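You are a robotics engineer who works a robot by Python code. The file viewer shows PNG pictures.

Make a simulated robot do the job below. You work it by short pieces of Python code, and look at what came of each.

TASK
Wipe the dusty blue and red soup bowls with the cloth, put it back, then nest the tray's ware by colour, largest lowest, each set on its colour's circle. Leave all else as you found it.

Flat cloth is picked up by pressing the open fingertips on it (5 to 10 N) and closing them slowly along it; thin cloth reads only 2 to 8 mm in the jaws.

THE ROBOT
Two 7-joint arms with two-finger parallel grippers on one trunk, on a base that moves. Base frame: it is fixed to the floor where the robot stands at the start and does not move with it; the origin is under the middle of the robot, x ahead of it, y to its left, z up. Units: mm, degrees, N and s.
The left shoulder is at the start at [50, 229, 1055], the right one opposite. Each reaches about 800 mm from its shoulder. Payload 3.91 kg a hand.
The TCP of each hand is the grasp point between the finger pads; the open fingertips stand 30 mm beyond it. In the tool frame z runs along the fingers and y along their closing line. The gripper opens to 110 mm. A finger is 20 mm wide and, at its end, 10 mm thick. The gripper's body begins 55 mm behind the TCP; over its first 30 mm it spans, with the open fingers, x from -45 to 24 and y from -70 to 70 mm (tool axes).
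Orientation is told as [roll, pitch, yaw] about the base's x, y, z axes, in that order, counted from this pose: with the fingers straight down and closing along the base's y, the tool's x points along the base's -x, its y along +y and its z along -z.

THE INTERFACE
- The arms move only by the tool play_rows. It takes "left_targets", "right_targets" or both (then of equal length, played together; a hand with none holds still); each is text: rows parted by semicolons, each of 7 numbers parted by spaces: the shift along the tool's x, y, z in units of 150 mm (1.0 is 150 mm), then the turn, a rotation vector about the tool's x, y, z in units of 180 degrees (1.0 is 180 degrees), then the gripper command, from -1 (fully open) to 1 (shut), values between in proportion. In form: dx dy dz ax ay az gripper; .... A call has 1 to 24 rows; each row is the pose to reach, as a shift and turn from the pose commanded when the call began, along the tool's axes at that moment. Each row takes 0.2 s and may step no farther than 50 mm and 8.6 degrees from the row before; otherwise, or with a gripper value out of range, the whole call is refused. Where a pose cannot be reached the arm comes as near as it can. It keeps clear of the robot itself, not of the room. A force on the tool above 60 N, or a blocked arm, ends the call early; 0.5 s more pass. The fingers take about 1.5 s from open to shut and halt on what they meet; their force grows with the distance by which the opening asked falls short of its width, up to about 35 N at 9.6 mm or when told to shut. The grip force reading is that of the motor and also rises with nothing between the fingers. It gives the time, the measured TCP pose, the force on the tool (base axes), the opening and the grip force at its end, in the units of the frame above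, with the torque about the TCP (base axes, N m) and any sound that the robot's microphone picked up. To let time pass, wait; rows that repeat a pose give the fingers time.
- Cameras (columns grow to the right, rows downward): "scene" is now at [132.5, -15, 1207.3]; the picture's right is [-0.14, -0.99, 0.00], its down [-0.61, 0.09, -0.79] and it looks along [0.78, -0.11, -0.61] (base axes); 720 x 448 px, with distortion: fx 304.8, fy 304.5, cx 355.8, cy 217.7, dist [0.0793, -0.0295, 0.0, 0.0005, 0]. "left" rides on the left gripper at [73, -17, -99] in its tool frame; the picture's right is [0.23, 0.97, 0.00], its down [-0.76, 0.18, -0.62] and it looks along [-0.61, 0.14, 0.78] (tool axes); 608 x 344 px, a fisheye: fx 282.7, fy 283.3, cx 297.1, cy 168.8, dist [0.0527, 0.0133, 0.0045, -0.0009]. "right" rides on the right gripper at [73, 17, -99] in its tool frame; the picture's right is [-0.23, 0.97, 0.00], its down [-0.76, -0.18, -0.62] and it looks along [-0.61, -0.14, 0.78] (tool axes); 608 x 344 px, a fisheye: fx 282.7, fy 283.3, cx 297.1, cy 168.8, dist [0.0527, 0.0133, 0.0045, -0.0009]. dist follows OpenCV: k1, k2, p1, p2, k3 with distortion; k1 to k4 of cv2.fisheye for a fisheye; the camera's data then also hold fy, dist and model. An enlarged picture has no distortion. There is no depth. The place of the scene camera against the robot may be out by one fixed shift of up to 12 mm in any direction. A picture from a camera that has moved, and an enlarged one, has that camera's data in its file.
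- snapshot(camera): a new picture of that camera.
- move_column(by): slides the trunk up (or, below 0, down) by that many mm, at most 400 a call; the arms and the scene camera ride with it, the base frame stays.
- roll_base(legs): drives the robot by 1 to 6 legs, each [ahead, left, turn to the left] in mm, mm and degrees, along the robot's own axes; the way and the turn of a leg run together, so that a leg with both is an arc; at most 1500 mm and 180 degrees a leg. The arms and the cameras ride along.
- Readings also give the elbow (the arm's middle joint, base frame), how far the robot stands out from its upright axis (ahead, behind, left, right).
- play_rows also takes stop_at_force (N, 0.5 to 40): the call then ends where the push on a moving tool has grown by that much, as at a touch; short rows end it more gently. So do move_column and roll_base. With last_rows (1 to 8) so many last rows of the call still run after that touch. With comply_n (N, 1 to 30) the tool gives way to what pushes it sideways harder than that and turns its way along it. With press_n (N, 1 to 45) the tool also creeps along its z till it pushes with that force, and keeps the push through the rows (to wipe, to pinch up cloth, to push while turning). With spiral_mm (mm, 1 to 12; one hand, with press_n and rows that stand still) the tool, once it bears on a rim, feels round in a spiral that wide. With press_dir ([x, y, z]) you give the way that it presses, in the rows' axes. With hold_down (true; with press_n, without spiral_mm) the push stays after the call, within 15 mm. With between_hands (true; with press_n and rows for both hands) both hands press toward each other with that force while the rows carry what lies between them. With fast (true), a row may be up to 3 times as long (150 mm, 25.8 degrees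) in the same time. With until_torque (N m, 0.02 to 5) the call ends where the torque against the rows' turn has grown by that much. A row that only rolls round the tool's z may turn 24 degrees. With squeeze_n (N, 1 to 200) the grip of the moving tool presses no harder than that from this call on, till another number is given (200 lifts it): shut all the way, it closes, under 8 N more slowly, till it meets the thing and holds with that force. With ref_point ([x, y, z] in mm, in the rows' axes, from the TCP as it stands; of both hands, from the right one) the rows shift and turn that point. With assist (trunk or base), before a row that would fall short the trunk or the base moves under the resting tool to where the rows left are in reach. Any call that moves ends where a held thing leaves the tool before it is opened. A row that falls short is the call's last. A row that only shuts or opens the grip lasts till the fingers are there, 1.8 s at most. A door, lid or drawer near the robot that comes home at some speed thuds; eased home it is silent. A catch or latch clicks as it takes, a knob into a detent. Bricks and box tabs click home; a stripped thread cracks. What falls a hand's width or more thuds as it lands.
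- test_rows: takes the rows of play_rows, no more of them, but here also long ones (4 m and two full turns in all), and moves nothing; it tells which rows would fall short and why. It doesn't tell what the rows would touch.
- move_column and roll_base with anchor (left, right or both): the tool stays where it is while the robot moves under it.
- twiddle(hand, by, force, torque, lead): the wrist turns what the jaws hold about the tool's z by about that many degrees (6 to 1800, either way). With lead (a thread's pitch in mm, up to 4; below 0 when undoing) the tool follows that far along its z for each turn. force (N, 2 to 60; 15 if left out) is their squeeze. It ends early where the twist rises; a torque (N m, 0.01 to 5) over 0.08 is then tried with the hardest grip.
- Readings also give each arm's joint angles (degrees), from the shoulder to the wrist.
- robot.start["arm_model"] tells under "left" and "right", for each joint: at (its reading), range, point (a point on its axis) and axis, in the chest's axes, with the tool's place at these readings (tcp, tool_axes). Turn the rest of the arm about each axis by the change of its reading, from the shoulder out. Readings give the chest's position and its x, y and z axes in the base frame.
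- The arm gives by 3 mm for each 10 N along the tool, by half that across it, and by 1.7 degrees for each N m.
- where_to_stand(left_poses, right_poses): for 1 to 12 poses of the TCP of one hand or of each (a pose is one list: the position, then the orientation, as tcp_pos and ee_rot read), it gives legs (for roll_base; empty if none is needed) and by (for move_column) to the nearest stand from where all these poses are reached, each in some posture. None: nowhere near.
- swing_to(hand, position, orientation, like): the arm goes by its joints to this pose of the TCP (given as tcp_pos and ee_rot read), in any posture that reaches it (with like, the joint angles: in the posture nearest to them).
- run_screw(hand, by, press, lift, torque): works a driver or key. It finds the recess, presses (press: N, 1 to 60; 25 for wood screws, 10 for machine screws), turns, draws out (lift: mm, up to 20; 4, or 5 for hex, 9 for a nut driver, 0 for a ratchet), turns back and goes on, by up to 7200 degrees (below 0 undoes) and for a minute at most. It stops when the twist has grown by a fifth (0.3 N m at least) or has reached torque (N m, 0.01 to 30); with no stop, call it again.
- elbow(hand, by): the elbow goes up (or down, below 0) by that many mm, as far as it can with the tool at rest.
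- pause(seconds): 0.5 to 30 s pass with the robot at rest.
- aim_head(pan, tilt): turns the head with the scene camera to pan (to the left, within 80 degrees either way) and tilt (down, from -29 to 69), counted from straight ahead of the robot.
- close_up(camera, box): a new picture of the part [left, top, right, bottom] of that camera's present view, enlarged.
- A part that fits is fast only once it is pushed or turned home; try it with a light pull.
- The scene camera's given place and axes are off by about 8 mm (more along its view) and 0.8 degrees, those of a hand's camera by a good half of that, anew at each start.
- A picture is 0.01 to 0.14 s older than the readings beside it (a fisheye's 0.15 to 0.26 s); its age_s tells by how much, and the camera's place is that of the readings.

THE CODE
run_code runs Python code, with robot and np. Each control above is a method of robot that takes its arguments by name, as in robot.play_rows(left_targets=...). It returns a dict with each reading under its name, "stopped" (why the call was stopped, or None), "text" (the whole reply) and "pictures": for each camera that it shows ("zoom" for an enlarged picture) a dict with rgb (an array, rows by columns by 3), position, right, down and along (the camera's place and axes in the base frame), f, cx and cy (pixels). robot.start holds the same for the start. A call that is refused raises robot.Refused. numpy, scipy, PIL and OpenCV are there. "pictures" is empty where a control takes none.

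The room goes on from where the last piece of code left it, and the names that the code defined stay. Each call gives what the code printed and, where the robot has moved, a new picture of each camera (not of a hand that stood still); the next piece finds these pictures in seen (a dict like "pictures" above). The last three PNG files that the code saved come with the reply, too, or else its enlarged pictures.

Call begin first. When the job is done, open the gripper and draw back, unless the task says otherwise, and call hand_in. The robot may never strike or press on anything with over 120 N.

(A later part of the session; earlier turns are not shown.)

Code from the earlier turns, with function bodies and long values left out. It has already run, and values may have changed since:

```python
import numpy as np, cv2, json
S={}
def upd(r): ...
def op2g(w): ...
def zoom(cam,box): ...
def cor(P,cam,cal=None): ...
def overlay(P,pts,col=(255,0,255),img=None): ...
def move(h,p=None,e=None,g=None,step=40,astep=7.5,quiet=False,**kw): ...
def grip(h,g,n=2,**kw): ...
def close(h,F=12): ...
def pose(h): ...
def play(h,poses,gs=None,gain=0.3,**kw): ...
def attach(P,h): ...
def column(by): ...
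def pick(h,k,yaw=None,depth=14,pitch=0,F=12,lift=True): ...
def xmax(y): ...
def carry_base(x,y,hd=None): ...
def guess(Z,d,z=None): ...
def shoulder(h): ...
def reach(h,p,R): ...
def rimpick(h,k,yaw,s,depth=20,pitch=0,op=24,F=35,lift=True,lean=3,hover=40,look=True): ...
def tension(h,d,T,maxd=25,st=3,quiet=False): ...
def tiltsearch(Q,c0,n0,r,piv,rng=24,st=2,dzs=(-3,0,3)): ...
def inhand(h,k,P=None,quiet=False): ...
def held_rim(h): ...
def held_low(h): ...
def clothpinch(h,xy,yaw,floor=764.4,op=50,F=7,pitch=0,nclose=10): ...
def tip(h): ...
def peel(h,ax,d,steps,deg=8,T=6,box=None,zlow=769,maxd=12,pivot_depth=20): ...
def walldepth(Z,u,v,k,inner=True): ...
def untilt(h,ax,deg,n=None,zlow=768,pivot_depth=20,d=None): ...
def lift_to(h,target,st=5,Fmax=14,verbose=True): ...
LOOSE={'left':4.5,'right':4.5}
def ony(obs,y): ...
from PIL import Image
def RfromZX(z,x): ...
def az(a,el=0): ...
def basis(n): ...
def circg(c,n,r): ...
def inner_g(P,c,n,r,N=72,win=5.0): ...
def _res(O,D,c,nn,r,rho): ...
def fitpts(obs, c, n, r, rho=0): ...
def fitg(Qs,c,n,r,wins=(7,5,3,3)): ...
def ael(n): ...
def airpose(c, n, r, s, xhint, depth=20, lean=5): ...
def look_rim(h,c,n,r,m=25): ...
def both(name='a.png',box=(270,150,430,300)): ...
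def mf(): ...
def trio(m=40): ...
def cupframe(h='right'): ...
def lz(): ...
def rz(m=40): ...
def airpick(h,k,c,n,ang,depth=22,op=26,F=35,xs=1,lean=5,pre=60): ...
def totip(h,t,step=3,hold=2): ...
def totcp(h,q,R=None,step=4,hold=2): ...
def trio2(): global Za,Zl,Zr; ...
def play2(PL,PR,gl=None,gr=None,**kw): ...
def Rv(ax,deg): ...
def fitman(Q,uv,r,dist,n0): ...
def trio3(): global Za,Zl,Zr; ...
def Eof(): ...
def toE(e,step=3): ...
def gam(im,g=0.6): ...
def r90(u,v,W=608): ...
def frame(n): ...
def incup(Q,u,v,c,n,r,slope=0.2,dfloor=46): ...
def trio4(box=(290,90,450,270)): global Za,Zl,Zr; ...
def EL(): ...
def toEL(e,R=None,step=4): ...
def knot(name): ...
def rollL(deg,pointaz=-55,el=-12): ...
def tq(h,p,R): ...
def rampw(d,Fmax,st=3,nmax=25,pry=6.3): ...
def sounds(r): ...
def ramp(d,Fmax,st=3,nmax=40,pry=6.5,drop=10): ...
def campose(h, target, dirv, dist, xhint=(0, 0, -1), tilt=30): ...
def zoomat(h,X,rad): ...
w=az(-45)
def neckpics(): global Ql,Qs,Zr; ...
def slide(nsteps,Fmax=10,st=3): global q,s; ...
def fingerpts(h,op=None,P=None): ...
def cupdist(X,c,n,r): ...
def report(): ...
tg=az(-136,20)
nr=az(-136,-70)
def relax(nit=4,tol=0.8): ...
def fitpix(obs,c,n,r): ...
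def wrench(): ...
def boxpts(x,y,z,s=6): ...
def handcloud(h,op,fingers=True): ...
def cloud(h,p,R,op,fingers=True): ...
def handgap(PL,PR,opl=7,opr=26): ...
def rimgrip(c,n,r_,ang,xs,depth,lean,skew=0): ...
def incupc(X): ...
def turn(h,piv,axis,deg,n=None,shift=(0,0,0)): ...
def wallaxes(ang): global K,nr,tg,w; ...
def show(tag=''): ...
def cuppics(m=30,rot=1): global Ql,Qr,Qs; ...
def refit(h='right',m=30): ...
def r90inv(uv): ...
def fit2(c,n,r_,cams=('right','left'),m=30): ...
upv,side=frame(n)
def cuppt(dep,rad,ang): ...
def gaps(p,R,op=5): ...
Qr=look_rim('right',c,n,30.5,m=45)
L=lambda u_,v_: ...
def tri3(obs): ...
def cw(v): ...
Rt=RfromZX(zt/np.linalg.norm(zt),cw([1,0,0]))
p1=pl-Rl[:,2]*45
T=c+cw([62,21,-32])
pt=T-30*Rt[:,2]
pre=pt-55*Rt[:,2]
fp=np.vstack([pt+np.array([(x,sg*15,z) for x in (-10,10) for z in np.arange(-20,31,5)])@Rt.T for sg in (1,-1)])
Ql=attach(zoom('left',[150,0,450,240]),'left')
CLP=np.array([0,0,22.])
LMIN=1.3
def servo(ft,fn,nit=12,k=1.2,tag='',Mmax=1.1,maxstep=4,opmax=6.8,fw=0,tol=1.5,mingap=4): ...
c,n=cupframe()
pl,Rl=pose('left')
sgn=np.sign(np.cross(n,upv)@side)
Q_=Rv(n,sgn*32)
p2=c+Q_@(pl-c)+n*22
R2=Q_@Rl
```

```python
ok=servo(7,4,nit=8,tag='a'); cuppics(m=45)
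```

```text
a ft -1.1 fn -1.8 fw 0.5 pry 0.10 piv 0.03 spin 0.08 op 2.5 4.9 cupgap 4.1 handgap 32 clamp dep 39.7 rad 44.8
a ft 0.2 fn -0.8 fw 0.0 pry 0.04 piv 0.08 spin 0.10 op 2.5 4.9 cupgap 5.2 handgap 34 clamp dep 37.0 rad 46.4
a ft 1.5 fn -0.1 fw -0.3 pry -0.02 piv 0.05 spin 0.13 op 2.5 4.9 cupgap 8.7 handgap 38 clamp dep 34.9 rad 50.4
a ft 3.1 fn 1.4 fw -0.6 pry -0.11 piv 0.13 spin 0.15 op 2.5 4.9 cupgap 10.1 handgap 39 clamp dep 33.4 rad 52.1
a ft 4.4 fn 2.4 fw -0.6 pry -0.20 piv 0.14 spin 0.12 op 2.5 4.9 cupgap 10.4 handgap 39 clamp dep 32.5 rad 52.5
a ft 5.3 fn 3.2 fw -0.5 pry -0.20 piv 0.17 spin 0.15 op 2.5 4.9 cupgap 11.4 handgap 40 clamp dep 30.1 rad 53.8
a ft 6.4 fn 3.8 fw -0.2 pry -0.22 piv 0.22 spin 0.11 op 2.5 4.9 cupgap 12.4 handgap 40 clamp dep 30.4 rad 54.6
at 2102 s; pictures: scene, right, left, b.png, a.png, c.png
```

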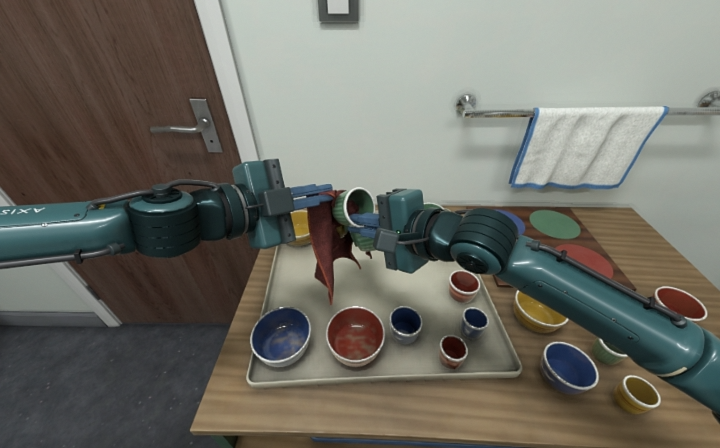

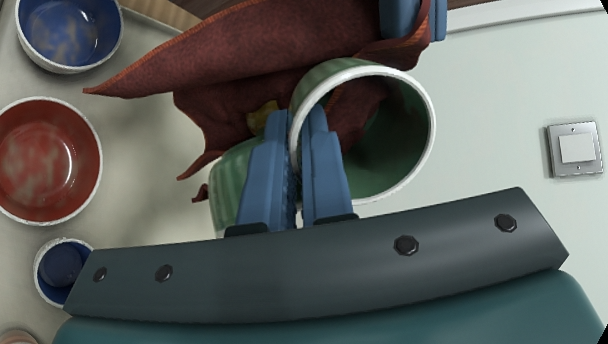

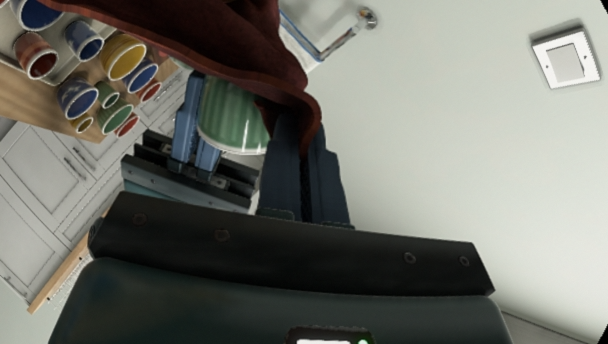

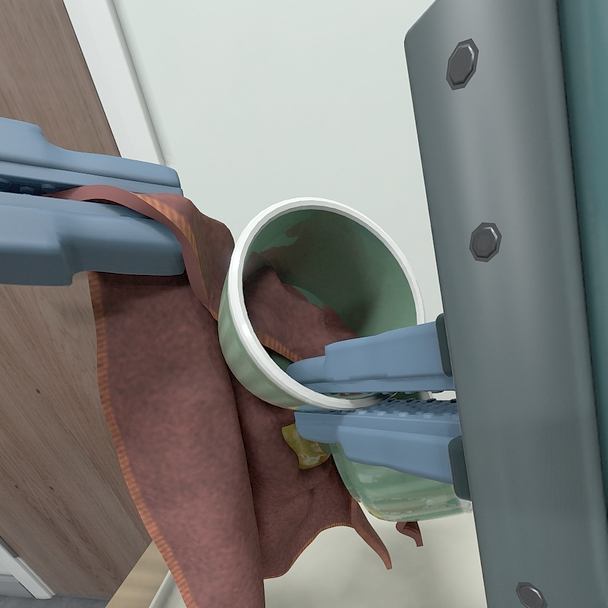

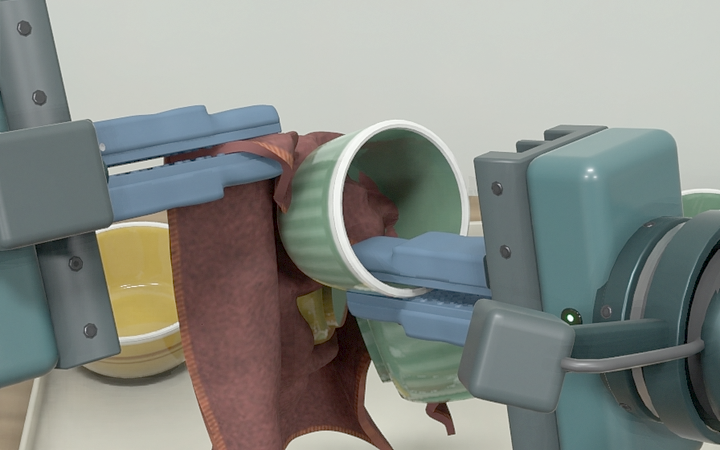

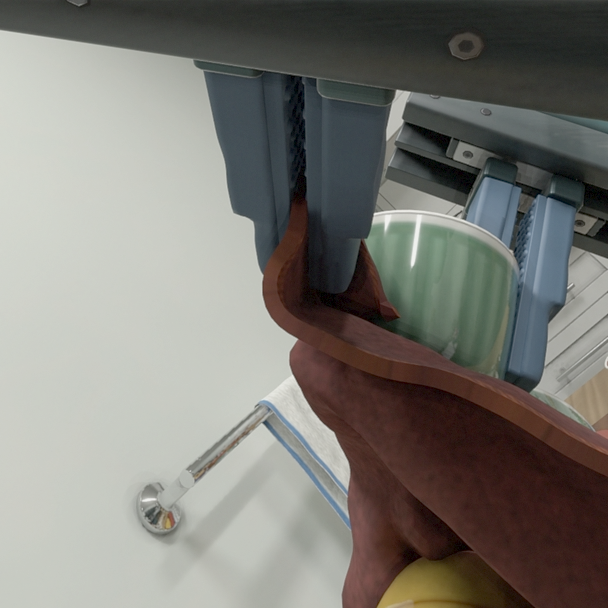

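```python
ok=servo(10,4,nit=6,tag='a',fw=-1.5) and servo(14,5,nit=8,tag='b',fw=-2.5); refit(); cuppics(m=45)
```

```text
a ft 6.8 fn 3.8 fw 0.0 pry -0.24 piv 0.21 spin 0.09 op 2.5 4.9 cupgap 12.4 handgap 40 clamp dep 30.4 rad 54.6
a ft 8.0 fn 4.2 fw -0.8 pry -0.28 piv 0.23 spin 0.14 op 2.5 4.9 cupgap 10.2 handgap 39 clamp dep 29.4 rad 52.7
a ft 9.6 fn 4.5 fw -1.3 pry -0.36 piv 0.28 spin 0.16 op 2.5 4.9 cupgap 10.4 handgap 39 clamp dep 27.3 rad 53.3
b ft 9.7 fn 4.6 fw -1.4 pry -0.35 piv 0.24 spin 0.14 op 2.5 4.9 cupgap 10.4 handgap 39 clamp dep 27.4 rad 53.3
b ft 11.5 fn 5.4 fw -2.1 pry -0.38 piv 0.33 spin 0.16 op 2.5 4.9 cupgap 11.1 handgap 40 clamp dep 26.1 rad 54.4
b ft 12.7 fn 5.4 fw -1.7 pry -0.50 piv 0.32 spin 0.18 op 2.5 4.9 cupgap 10.2 handgap 39 clamp dep 25.0 rad 53.4
b ft 12.7 fn 4.9 fw -2.2 pry -0.50 piv 0.32 spin 0.21 op 2.5 4.9 cupgap 9.1 handgap 39 clamp dep 22.5 rad 52.9
refit shift 1.1 tilt 0.7 59 0.05
at 2112 s; pictures: scene, right, left, b.png, a.png, c.png
```

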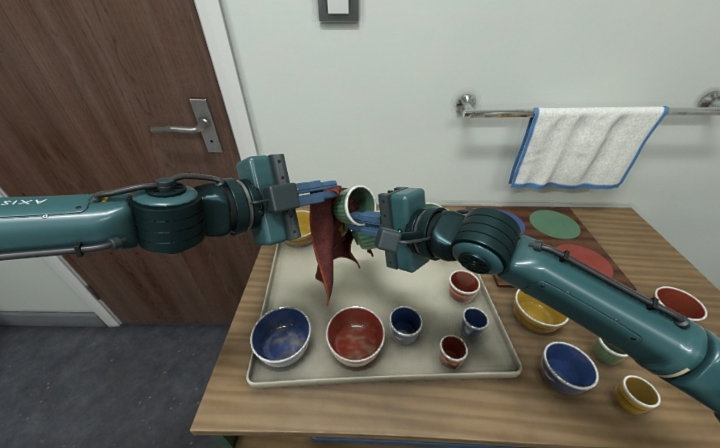

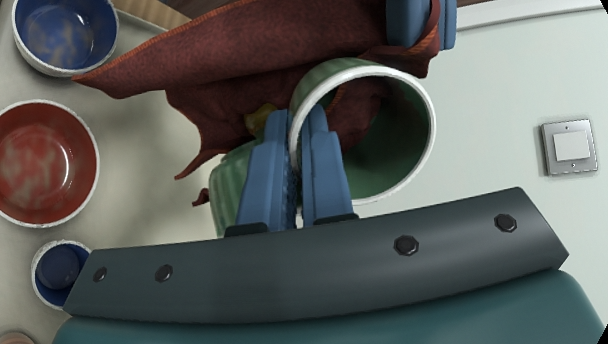

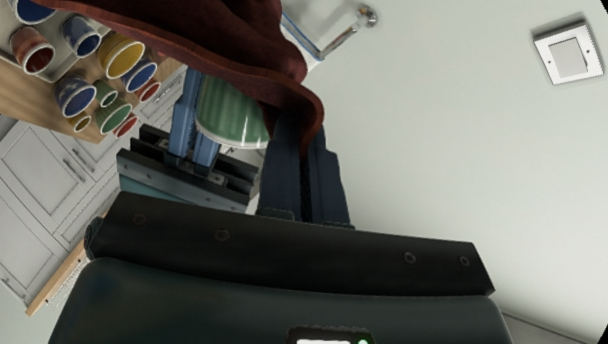

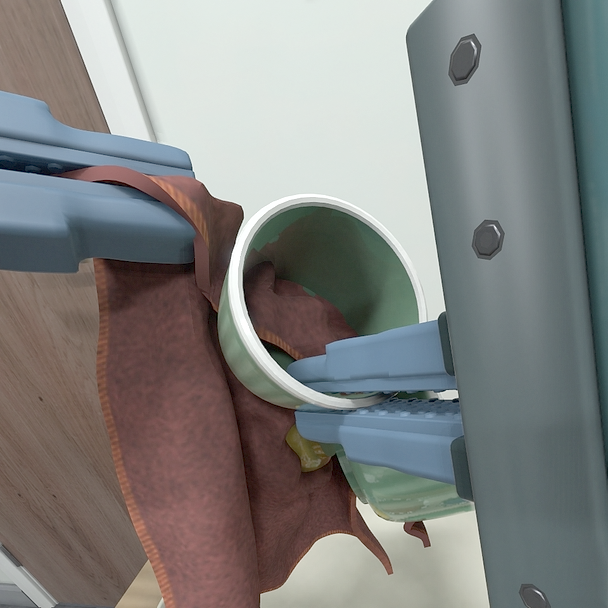

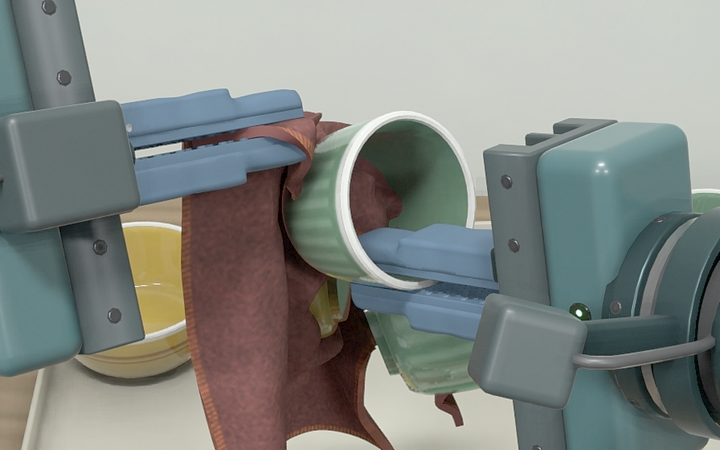

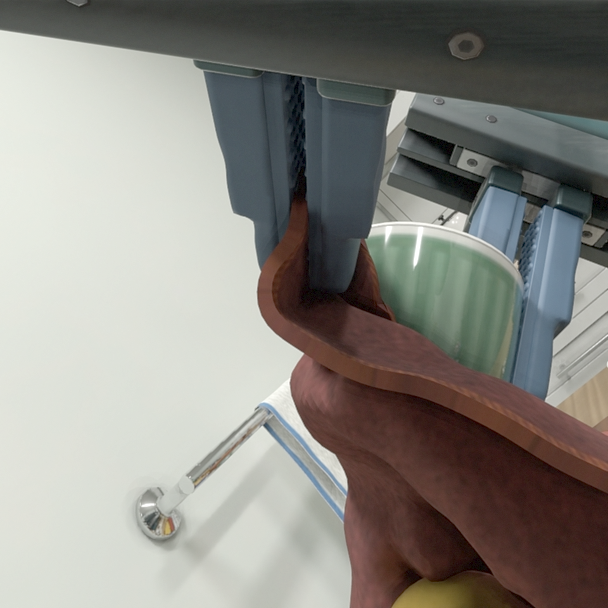

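```python
wallaxes(335); ok=servo(17,6,nit=10,tag='a',fw=-3,tol=1.2); refit(); cuppics(m=45)
```

```text
a ft 13.0 fn 5.1 fw -2.4 pry -0.47 piv 0.31 spin 0.19 op 2.5 4.9 cupgap 9.4 handgap 39 clamp dep 21.7 rad 53.4
a ft 14.0 fn 5.6 fw -2.4 pry -0.53 piv 0.33 spin 0.24 op 2.5 5.0 cupgap 10.1 handgap 40 clamp dep 20.0 rad 54.5
a ft 16.3 fn 5.6 fw -2.7 pry -0.62 piv 0.36 spin 0.19 op 2.5 5.1 cupgap 9.2 handgap 39 clamp dep 19.5 rad 53.6
refit shift 0.8 tilt 3.3 58 0.05
at 2116 s; pictures: scene, left, b.png, a.png, c.png
```

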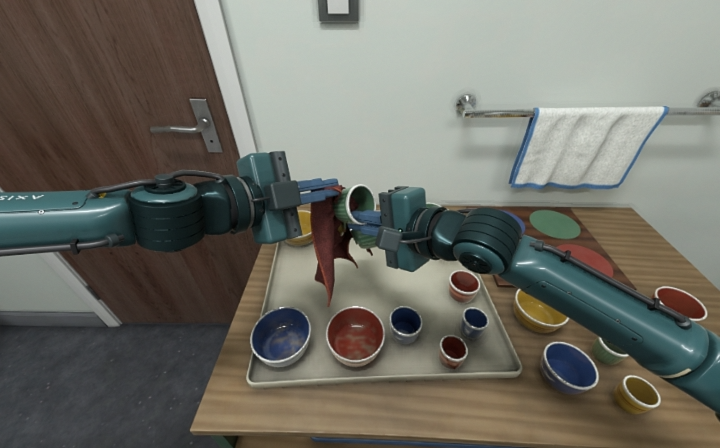

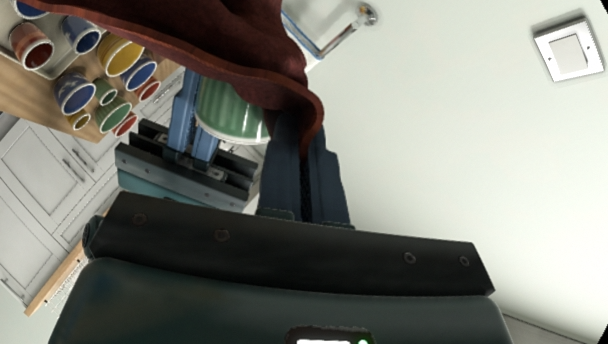

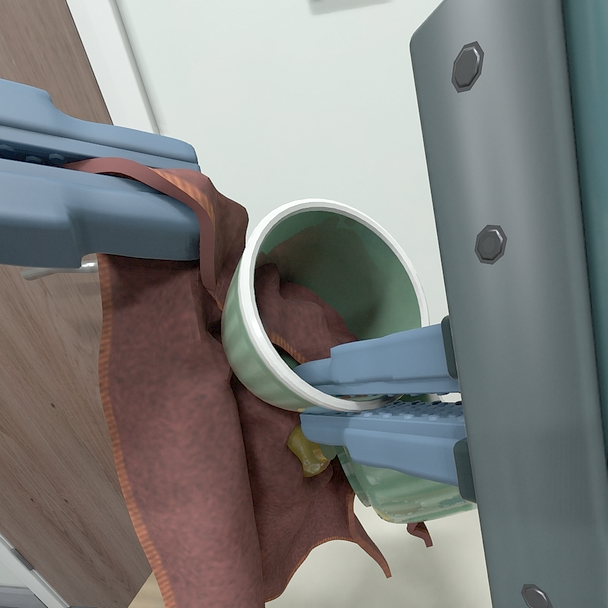

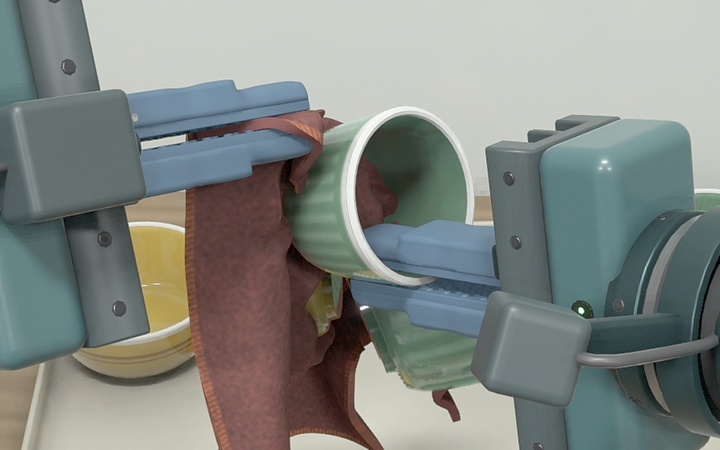

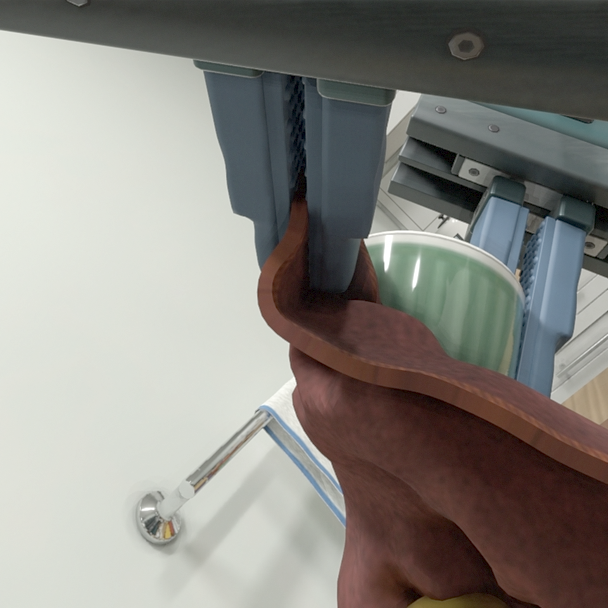

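```python
servo(2,4,nit=6,tag='r',maxstep=7,tol=2); refit()
c,n=cupframe(); upv,side=frame(n); pl,Rl=pose('left'); print(incupc(pl+Rl@CLP),'pinch',incupc(tip('right')))
Q_=Rv(n,sgn*28); p2=c+Q_@(pl-c); R2=Q_@Rl; print(incupc(p2+R2@CLP),gaps(p2,R2,3),tq('left',p2,R2))
turn('left',c,n,sgn*28); wallaxes(3); show()
ok=servo(1,9,nit=7,tag='a'); cuppics(m=45)
```

```text
r ft 16.4 fn 5.9 fw -2.4 pry -0.58 piv 0.36 spin 0.23 op 2.5 5.1 cupgap 9.7 handgap 39 clamp dep 22.4 rad 53.2
r ft 11.8 fn 5.0 fw -2.0 pry -0.41 piv 0.31 spin 0.23 op 2.5 5.0 cupgap 10.0 handgap 39 clamp dep 25.7 rad 53.1
r ft 8.1 fn 3.9 fw -1.7 pry -0.26 piv 0.19 spin 0.21 op 2.5 5.0 cupgap 11.0 handgap 40 clamp dep 25.8 rad 54.0
r ft 4.7 fn 3.5 fw -1.2 pry -0.16 piv 0.13 spin 0.16 op 2.5 5.0 cupgap 12.8 handgap 42 clamp dep 27.8 rad 55.6
r ft 3.2 fn 2.8 fw -0.7 pry -0.06 piv 0.07 spin 0.15 op 2.5 5.0 cupgap 14.6 handgap 43 clamp dep 29.3 rad 56.9
refit shift 0.4 tilt 0.5 58 0.05
[ 27.9  58.7 -30.2] pinch [  37.9   23.3 -170.7]
[27.9 58.7 -2.2] (16, 53) every row is in reach
 ft 5.0 fn 5.5 fw -3.4 pry -0.15 piv 0.05 spin 0.37 op 2.5 5.3 cupgap 10.8 handgap 44 clamp dep 31.1 rad 52.2
a ft 4.6 fn 5.8 fw -3.5 pry -0.19 piv 0.06 spin 0.35 op 2.5 5.3 cupgap 10.8 handgap 44 clamp dep 31.1 rad 52.2
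a ft 3.5 fn 6.3 fw -3.0 pry -0.07 piv -0.00 spin 0.30 op 2.5 5.3 cupgap 13.5 handgap 46 clamp dep 35.1 rad 54.2
a ft 3.2 fn 6.7 fw -2.2 pry -0.11 piv 0.04 spin 0.34 op 2.5 5.3 cupgap 16.4 handgap 48 clamp dep 37.8 rad 56.5
a ft 2.8 fn 7.4 fw -1.6 pry -0.09 piv 0.02 spin 0.31 op 2.5 5.3 cupgap 17.7 handgap 49 clamp dep 37.6 rad 57.7
a ft 2.5 fn 8.0 fw -0.7 pry -0.05 piv 0.04 spin 0.25 op 2.5 5.2 cupgap 19.8 handgap 51 clamp dep 39.9 rad 59.4
a ft 2.2 fn 8.6 fw -0.7 pry -0.12 piv 0.02 spin 0.25 op 2.5 5.2 cupgap 19.9 handgap 51 clamp dep 40.4 rad 59.4
at 2139 s; pictures: scene, right, left, b.png, a.png, c.png
```

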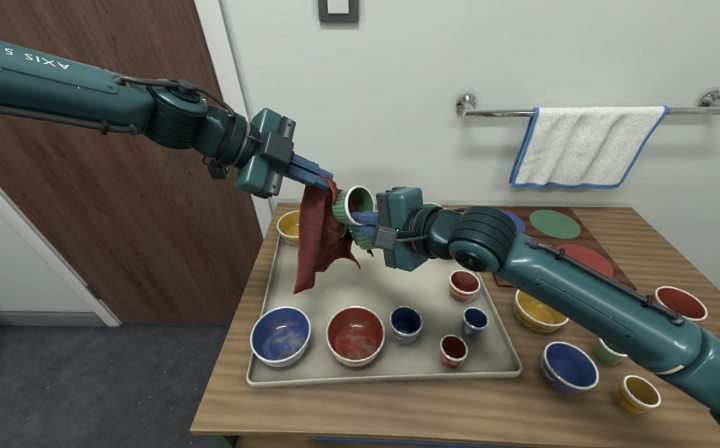

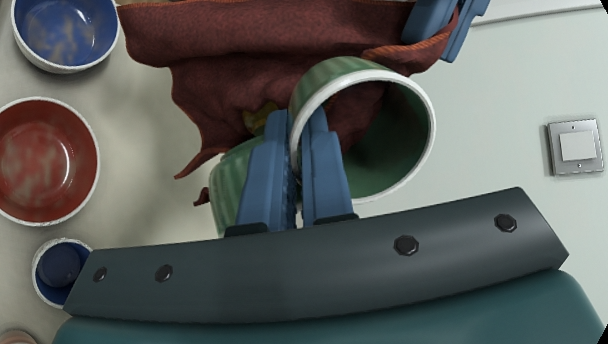

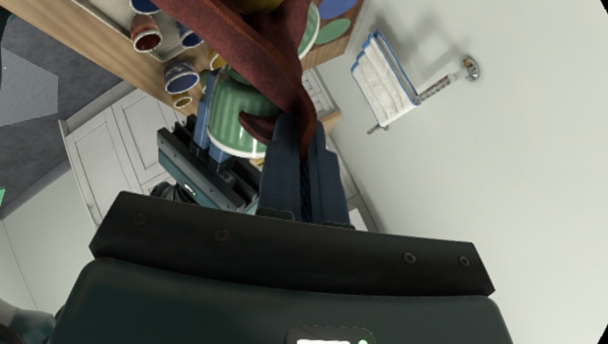

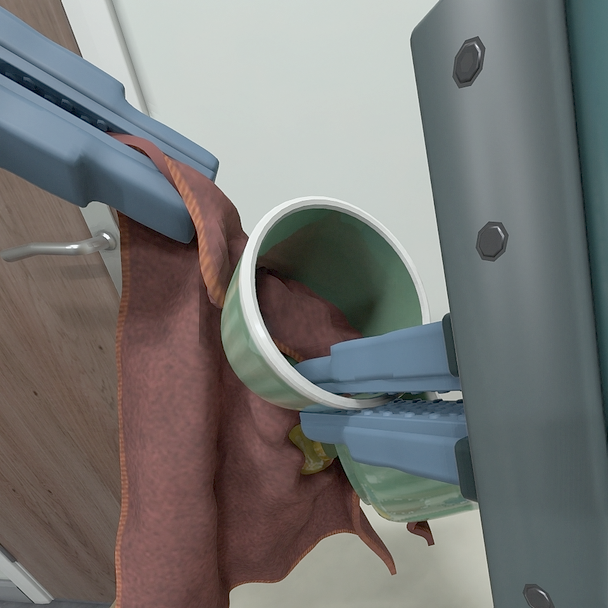

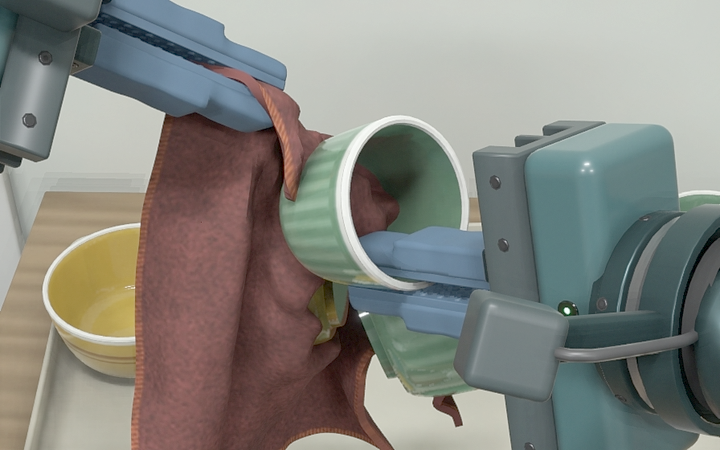

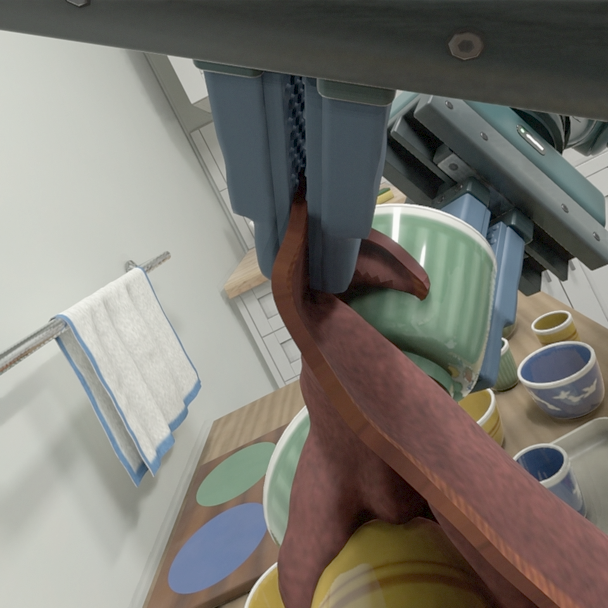

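```python
c,n=cupframe()
Qs=zoomat('scene',c-20*n,42); Image.fromarray(gam(Qs['rgb'],0.5)).save('a.png')
Qr=look_rim('right',c,n,30.5,m=5); Image.fromarray(gam(np.ascontiguousarray(np.rot90(Qr['rgb'],1)),0.45)).save('b.png')
```

```text
at 2139 s; pictures: a.png, b.png
```

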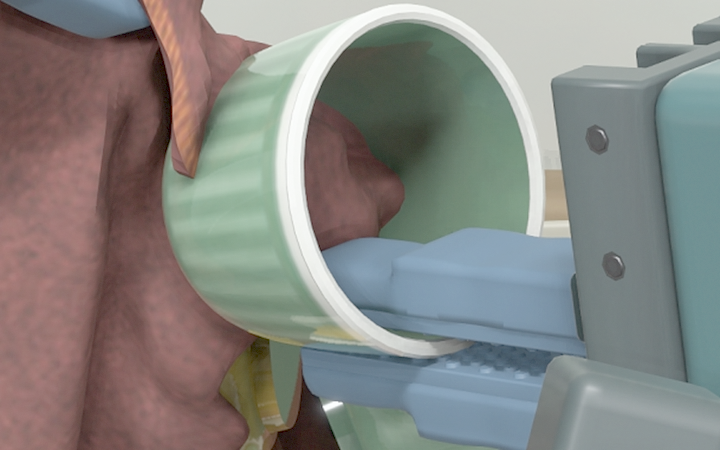

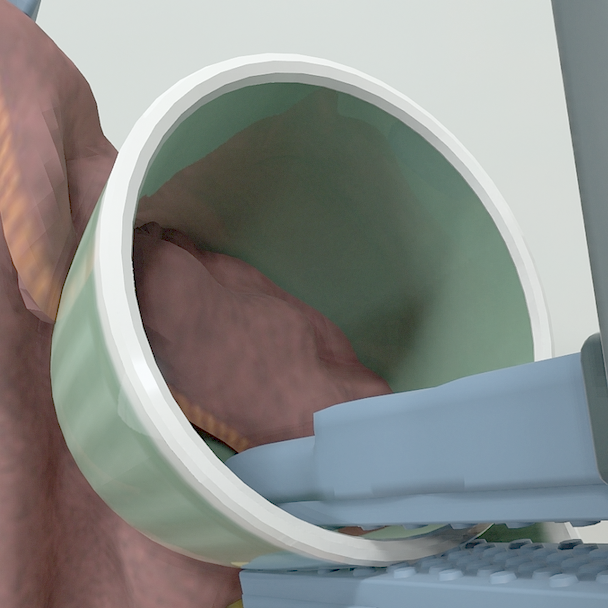

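```python
wallaxes(18); ok=servo(-1,12,nit=8,tag='a',opmax=6.5,maxstep=4)
refit(); print(incupc(pose('left')[0]+pose('left')[1]@CLP)); cuppics(m=30)
```

```text
a ft 2.5 fn 8.5 fw 1.6 pry -0.09 piv 0.05 spin 0.30 op 2.5 5.2 cupgap 19.9 handgap 51 clamp dep 40.5 rad 59.3
a ft 1.3 fn 9.2 fw 1.4 pry -0.07 piv -0.03 spin 0.28 op 2.5 5.2 cupgap 21.3 handgap 52 clamp dep 43.8 rad 60.2
a ft 1.4 fn 10.6 fw 1.3 pry -0.05 piv -0.01 spin 0.30 op 2.5 5.2 cupgap 21.0 handgap 52 clamp dep 45.7 rad 59.7
a ft 0.7 fn 11.0 fw 0.9 pry -0.04 piv -0.01 spin 0.31 op 2.5 5.2 cupgap 22.5 handgap 53 clamp dep 48.3 rad 60.8
a ft 0.7 fn 7.5 fw 1.4 pry -0.15 piv 0.03 spin 0.12 op 2.3 4.9 cupgap 24.9 handgap 56 clamp dep 50.5 rad 63.2
a ft 0.6 fn 9.9 fw 1.4 pry -0.12 piv 0.03 spin 0.16 op 2.6 4.9 cupgap 26.5 handgap 58 clamp dep 53.0 rad 64.6
a ft -0.3 fn 10.8 fw 1.2 pry -0.08 piv -0.09 spin 0.24 op 2.6 4.5 cupgap 28.3 handgap 60 clamp dep 54.8 rad 66.2
a ft -0.6 fn 12.1 fw 0.7 pry -0.05 piv -0.04 spin 0.26 op 2.6 4.5 cupgap 27.1 handgap 59 clamp dep 57.2 rad 64.7
refit shift 0.2 tilt 0.1 58 0.06
[57.3 76.4  1. ]
at 2153 s; pictures: scene, left, b.png, a.png, c.png
```

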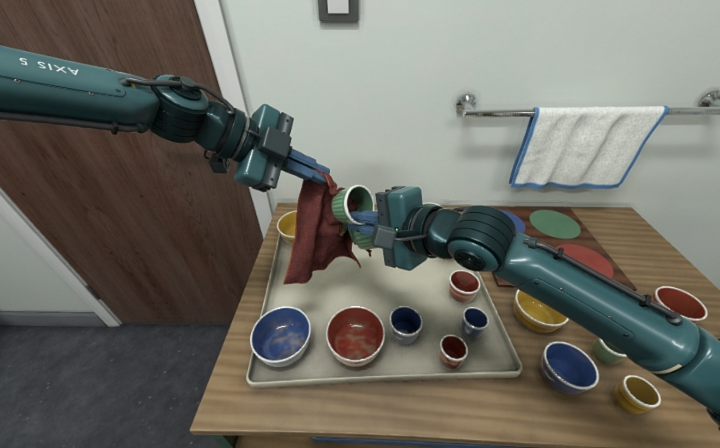

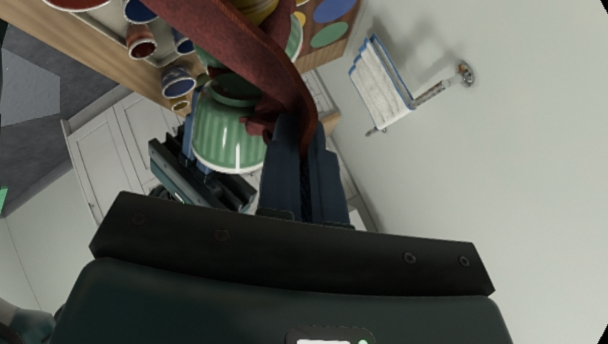

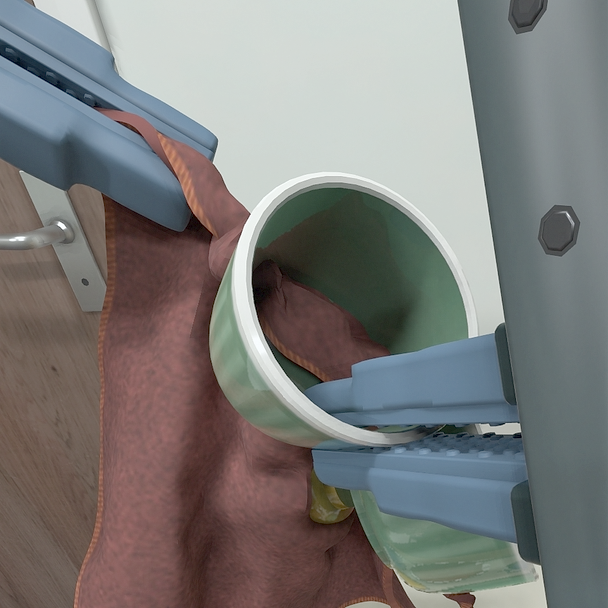

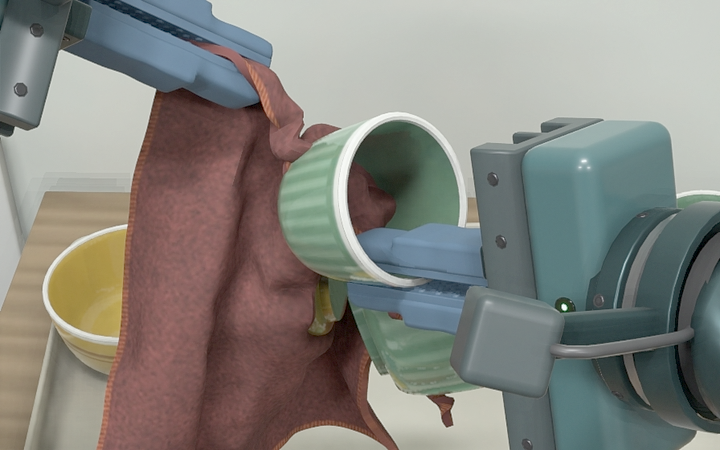

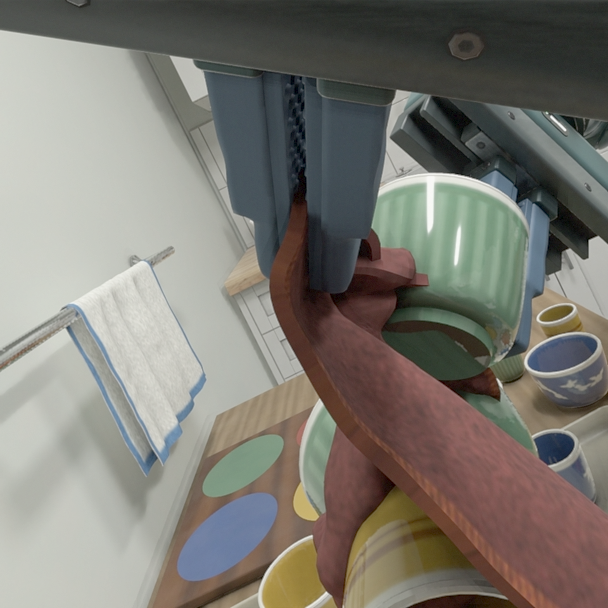

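```python
wallaxes(36); ok=servo(0,12,nit=9,tag='a',opmax=6.5,maxstep=4,tol=1.2)
refit(); print(incupc(pose('left')[0]+pose('left')[1]@CLP)); cuppics(m=30)
```

```text
a ft -0.8 fn 11.4 fw 4.0 pry -0.04 piv -0.10 spin 0.29 op 2.6 4.5 cupgap 27.1 handgap 59 clamp dep 57.1 rad 64.8
a ft -0.7 fn 11.8 fw 2.7 pry -0.06 piv -0.12 spin 0.32 op 2.6 4.5 cupgap 25.6 handgap 58 clamp dep 56.8 rad 63.3
a ft -0.4 fn 11.6 fw 1.6 pry -0.10 piv -0.09 spin 0.36 op 2.6 4.9 cupgap 23.1 handgap 55 clamp dep 55.4 rad 61.1
a ft -0.1 fn 11.4 fw 0.9 pry -0.10 piv -0.15 spin 0.33 op 2.6 4.9 cupgap 22.8 handgap 56 clamp dep 54.2 rad 61.2
refit shift 0.6 tilt 0.2 58 0.05
[55.6 73.3  7.3]
at 2159 s; pictures: scene, left, b.png, a.png, c.png
```

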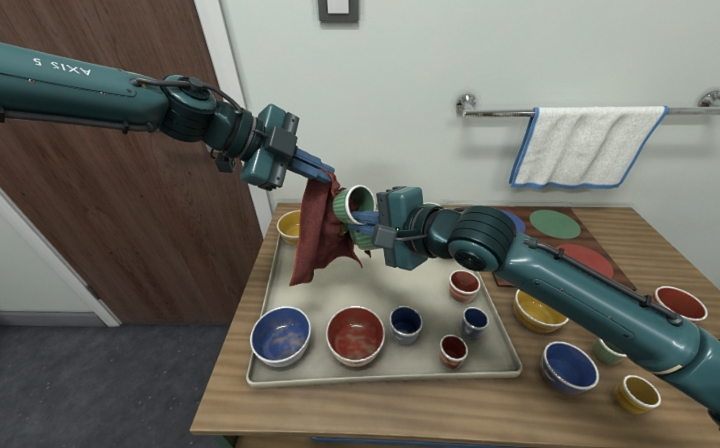

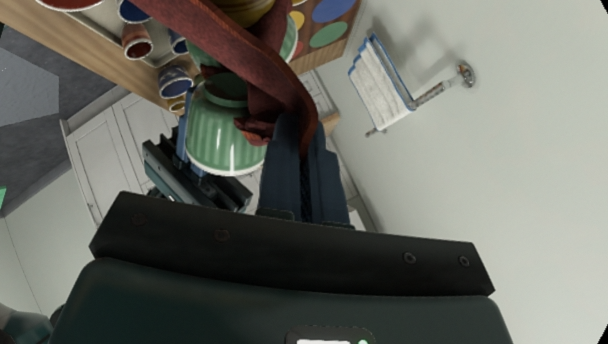

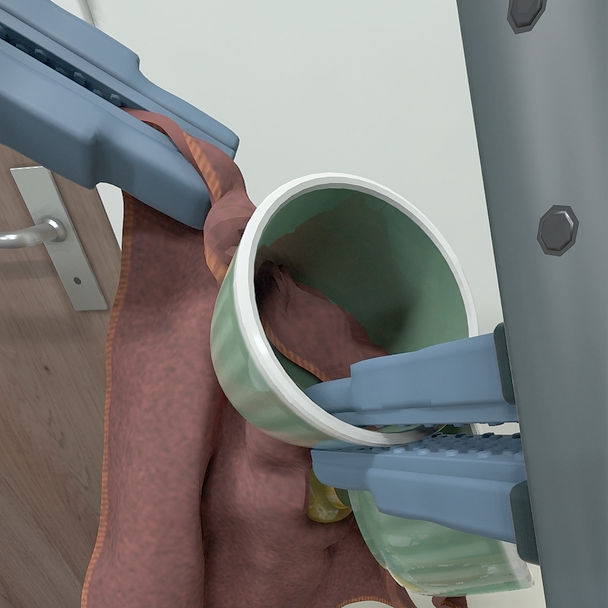

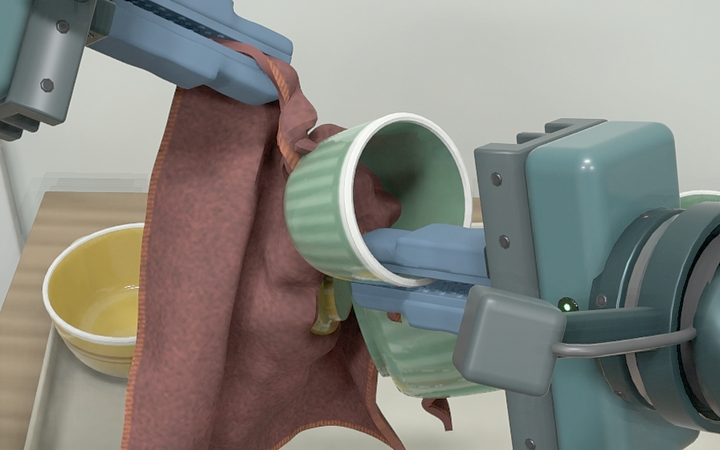

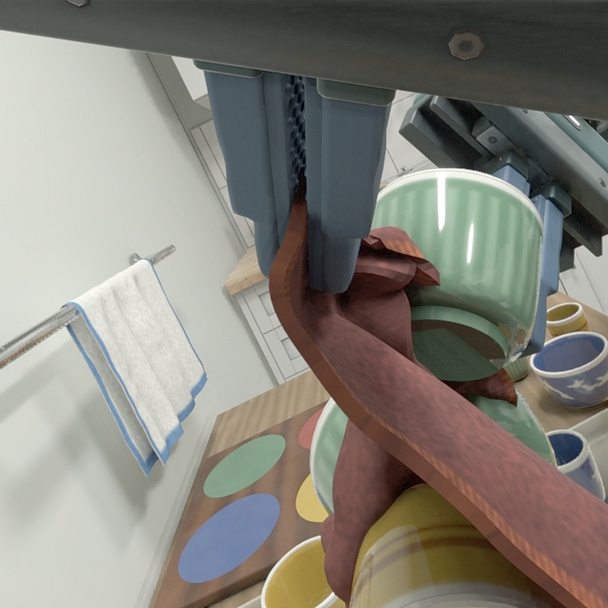

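```python
wallaxes(58); ok=servo(0,11,nit=10,tag='a',opmax=6.5,maxstep=4,tol=1.2,k=1.5)
refit(); print(incupc(pose('left')[0]+pose('left')[1]@CLP)); cuppics(m=30)
```

```text
a ft -0.5 fn 10.1 fw 5.5 pry -0.11 piv -0.12 spin 0.41 op 2.6 5.0 cupgap 23.0 handgap 56 clamp dep 54.4 rad 61.3
a ft -0.5 fn 9.5 fw 3.4 pry -0.05 piv -0.11 spin 0.37 op 2.4 5.2 cupgap 22.5 handgap 55 clamp dep 54.1 rad 60.8
a ft -0.2 fn 9.3 fw 2.7 pry -0.08 piv -0.10 spin 0.41 op 2.4 5.3 cupgap 22.2 handgap 56 clamp dep 52.5 rad 61.0
a ft -0.3 fn 9.8 fw 2.3 pry -0.03 piv -0.14 spin 0.40 op 2.4 5.8 cupgap 21.4 handgap 55 clamp dep 52.8 rad 60.1
a ft -0.0 fn 10.2 fw 1.3 pry -0.02 piv -0.18 spin 0.42 op 2.4 5.8 cupgap 19.8 handgap 54 clamp dep 51.8 rad 58.8
a ft 0.1 fn 10.6 fw 1.0 pry 0.01 piv -0.17 spin 0.46 op 2.4 5.9 cupgap 19.2 handgap 53 clamp dep 52.7 rad 58.0
refit shift 3.3 tilt 1.0 58 0.06
[55.5 68.1 19.9]
at 2168 s; pictures: scene, left, b.png, a.png, c.png
```

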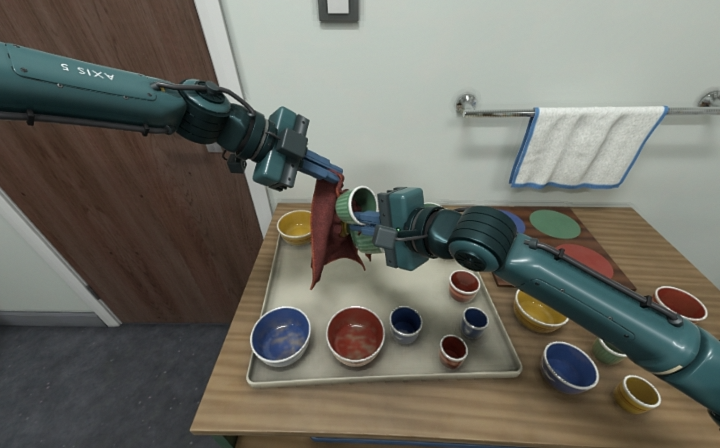

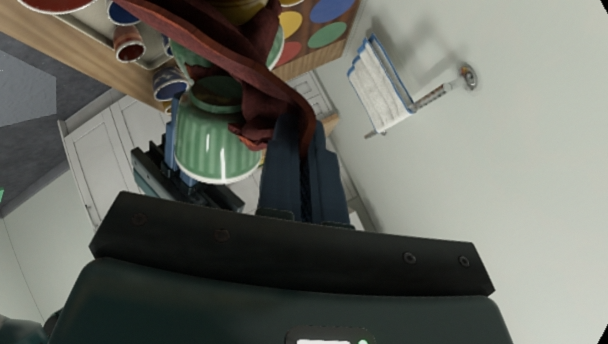

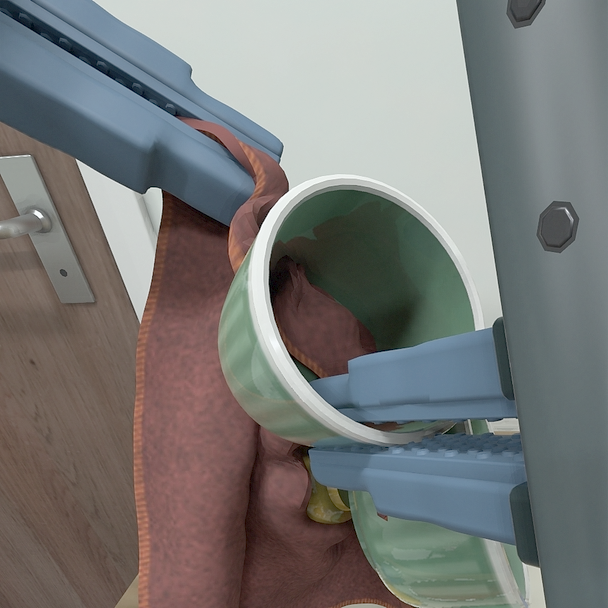

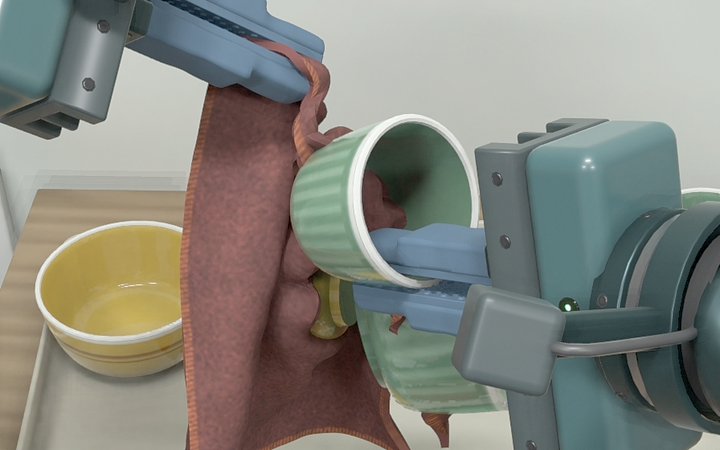

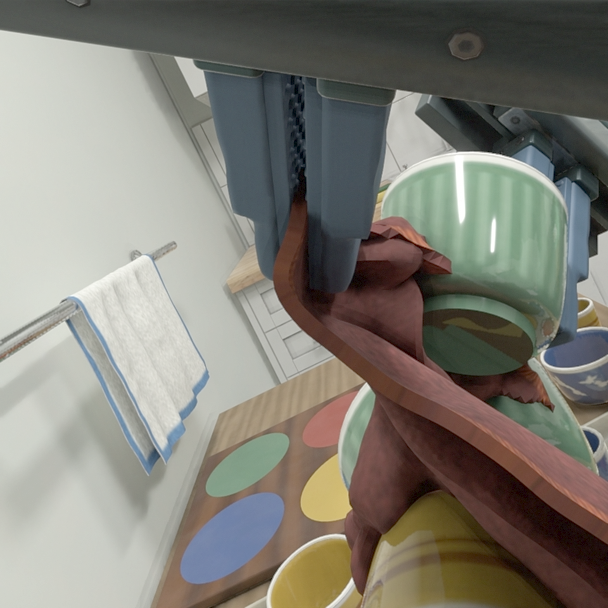

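```python
wallaxes(20); servo(-1,0,nit=7,tag='r',maxstep=7,tol=1.6,opmax=9); refit()
pl,Rl=pose('left'); grip('left',op2g(20),n=3); pl,Rl=pose('left'); totcp('left',pl-Rl[:,2]*70,Rl,step=6)
print(mf()); LOOSE['left']=7; LOOSE['right']=4.5
print({j:(x['range']) for j,x in enumerate(robot.start['arm_model']['right']['joints'])} if 'joints' in robot.start['arm_model']['right'] else robot.start['arm_model']['right'])
refit(); cuppics(m=30)
```

```text
r ft -0.2 fn 9.2 fw -6.1 pry -0.00 piv -0.14 spin 0.46 op 2.4 5.9 cupgap 20.2 handgap 53 clamp dep 52.9 rad 59.0
r ft -0.5 fn 5.1 fw -3.6 pry -0.01 piv -0.11 spin 0.31 op 2.4 5.8 cupgap 20.0 handgap 53 clamp dep 50.4 rad 59.2
r ft -0.7 fn 2.0 fw -2.5 pry 0.05 piv -0.09 spin 0.18 op 2.4 5.7 cupgap 21.5 handgap 54 clamp dep 52.3 rad 60.4
r ft -1.6 fn 0.8 fw -2.3 pry 0.08 piv -0.02 spin 0.17 op 2.4 5.2 cupgap 16.6 handgap 49 clamp dep 54.6 rad 55.0
r ft -1.4 fn -0.2 fw -1.5 pry 0.12 piv -0.02 spin 0.15 op 2.4 5.1 cupgap 16.5 handgap 48 clamp dep 54.5 rad 54.7
refit shift 3.3 tilt 1.1 58 0.05
(array([-0.13,  0.37, -0.12]), array([ 0.01,  0.  , -2.9 ]))
{'at': [74.62, 44.11, -56.32, 120.23, -88.28, 115.16, -106.79], 'range': [[-66.0, 170.0], [-23.0, 147.0], [-147.0, 147.0], [2.0, 144.0], [-164.0, 164.0], [-115.0, 115.0], [-172.0, 172.0]], 'point': [[50.0, -164.6, 0.0], [50.0, -229.0, 0.0], [114.4, -293.7, -17.7], [278.7, -432.8, -51.4], [322.8, -355.7, -10.1], [376.1, -178.9, 76.7], [376.1, -178.9, 21.7]], 'axis': [[0.0, -1.0, 0.0], [-0.2652, 0.0, -0.9642], [0.6922, -0.6961, -0.1904], [-0.1515, -0.3982, 0.9047], [0.2611, 0.8666, 0.4251], [-0.9575, 0.2886, -0.0002], [0.0001, -0.0001, -1.0]], 'slides': [False, False, False, False, False, False, False], 'tcp': [376.1, -178.9, -113.3], 'tool_axes': [[-1.0, -0.0002, -0.0001], [-0.0002,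 1.0, -0.0001], [0.0001, -0.0001, -1.0]]}
refit shift 0.6 tilt 0.2 58 0.06
at 2181 s; pictures: scene, right, left, b.png, a.png, c.png
```

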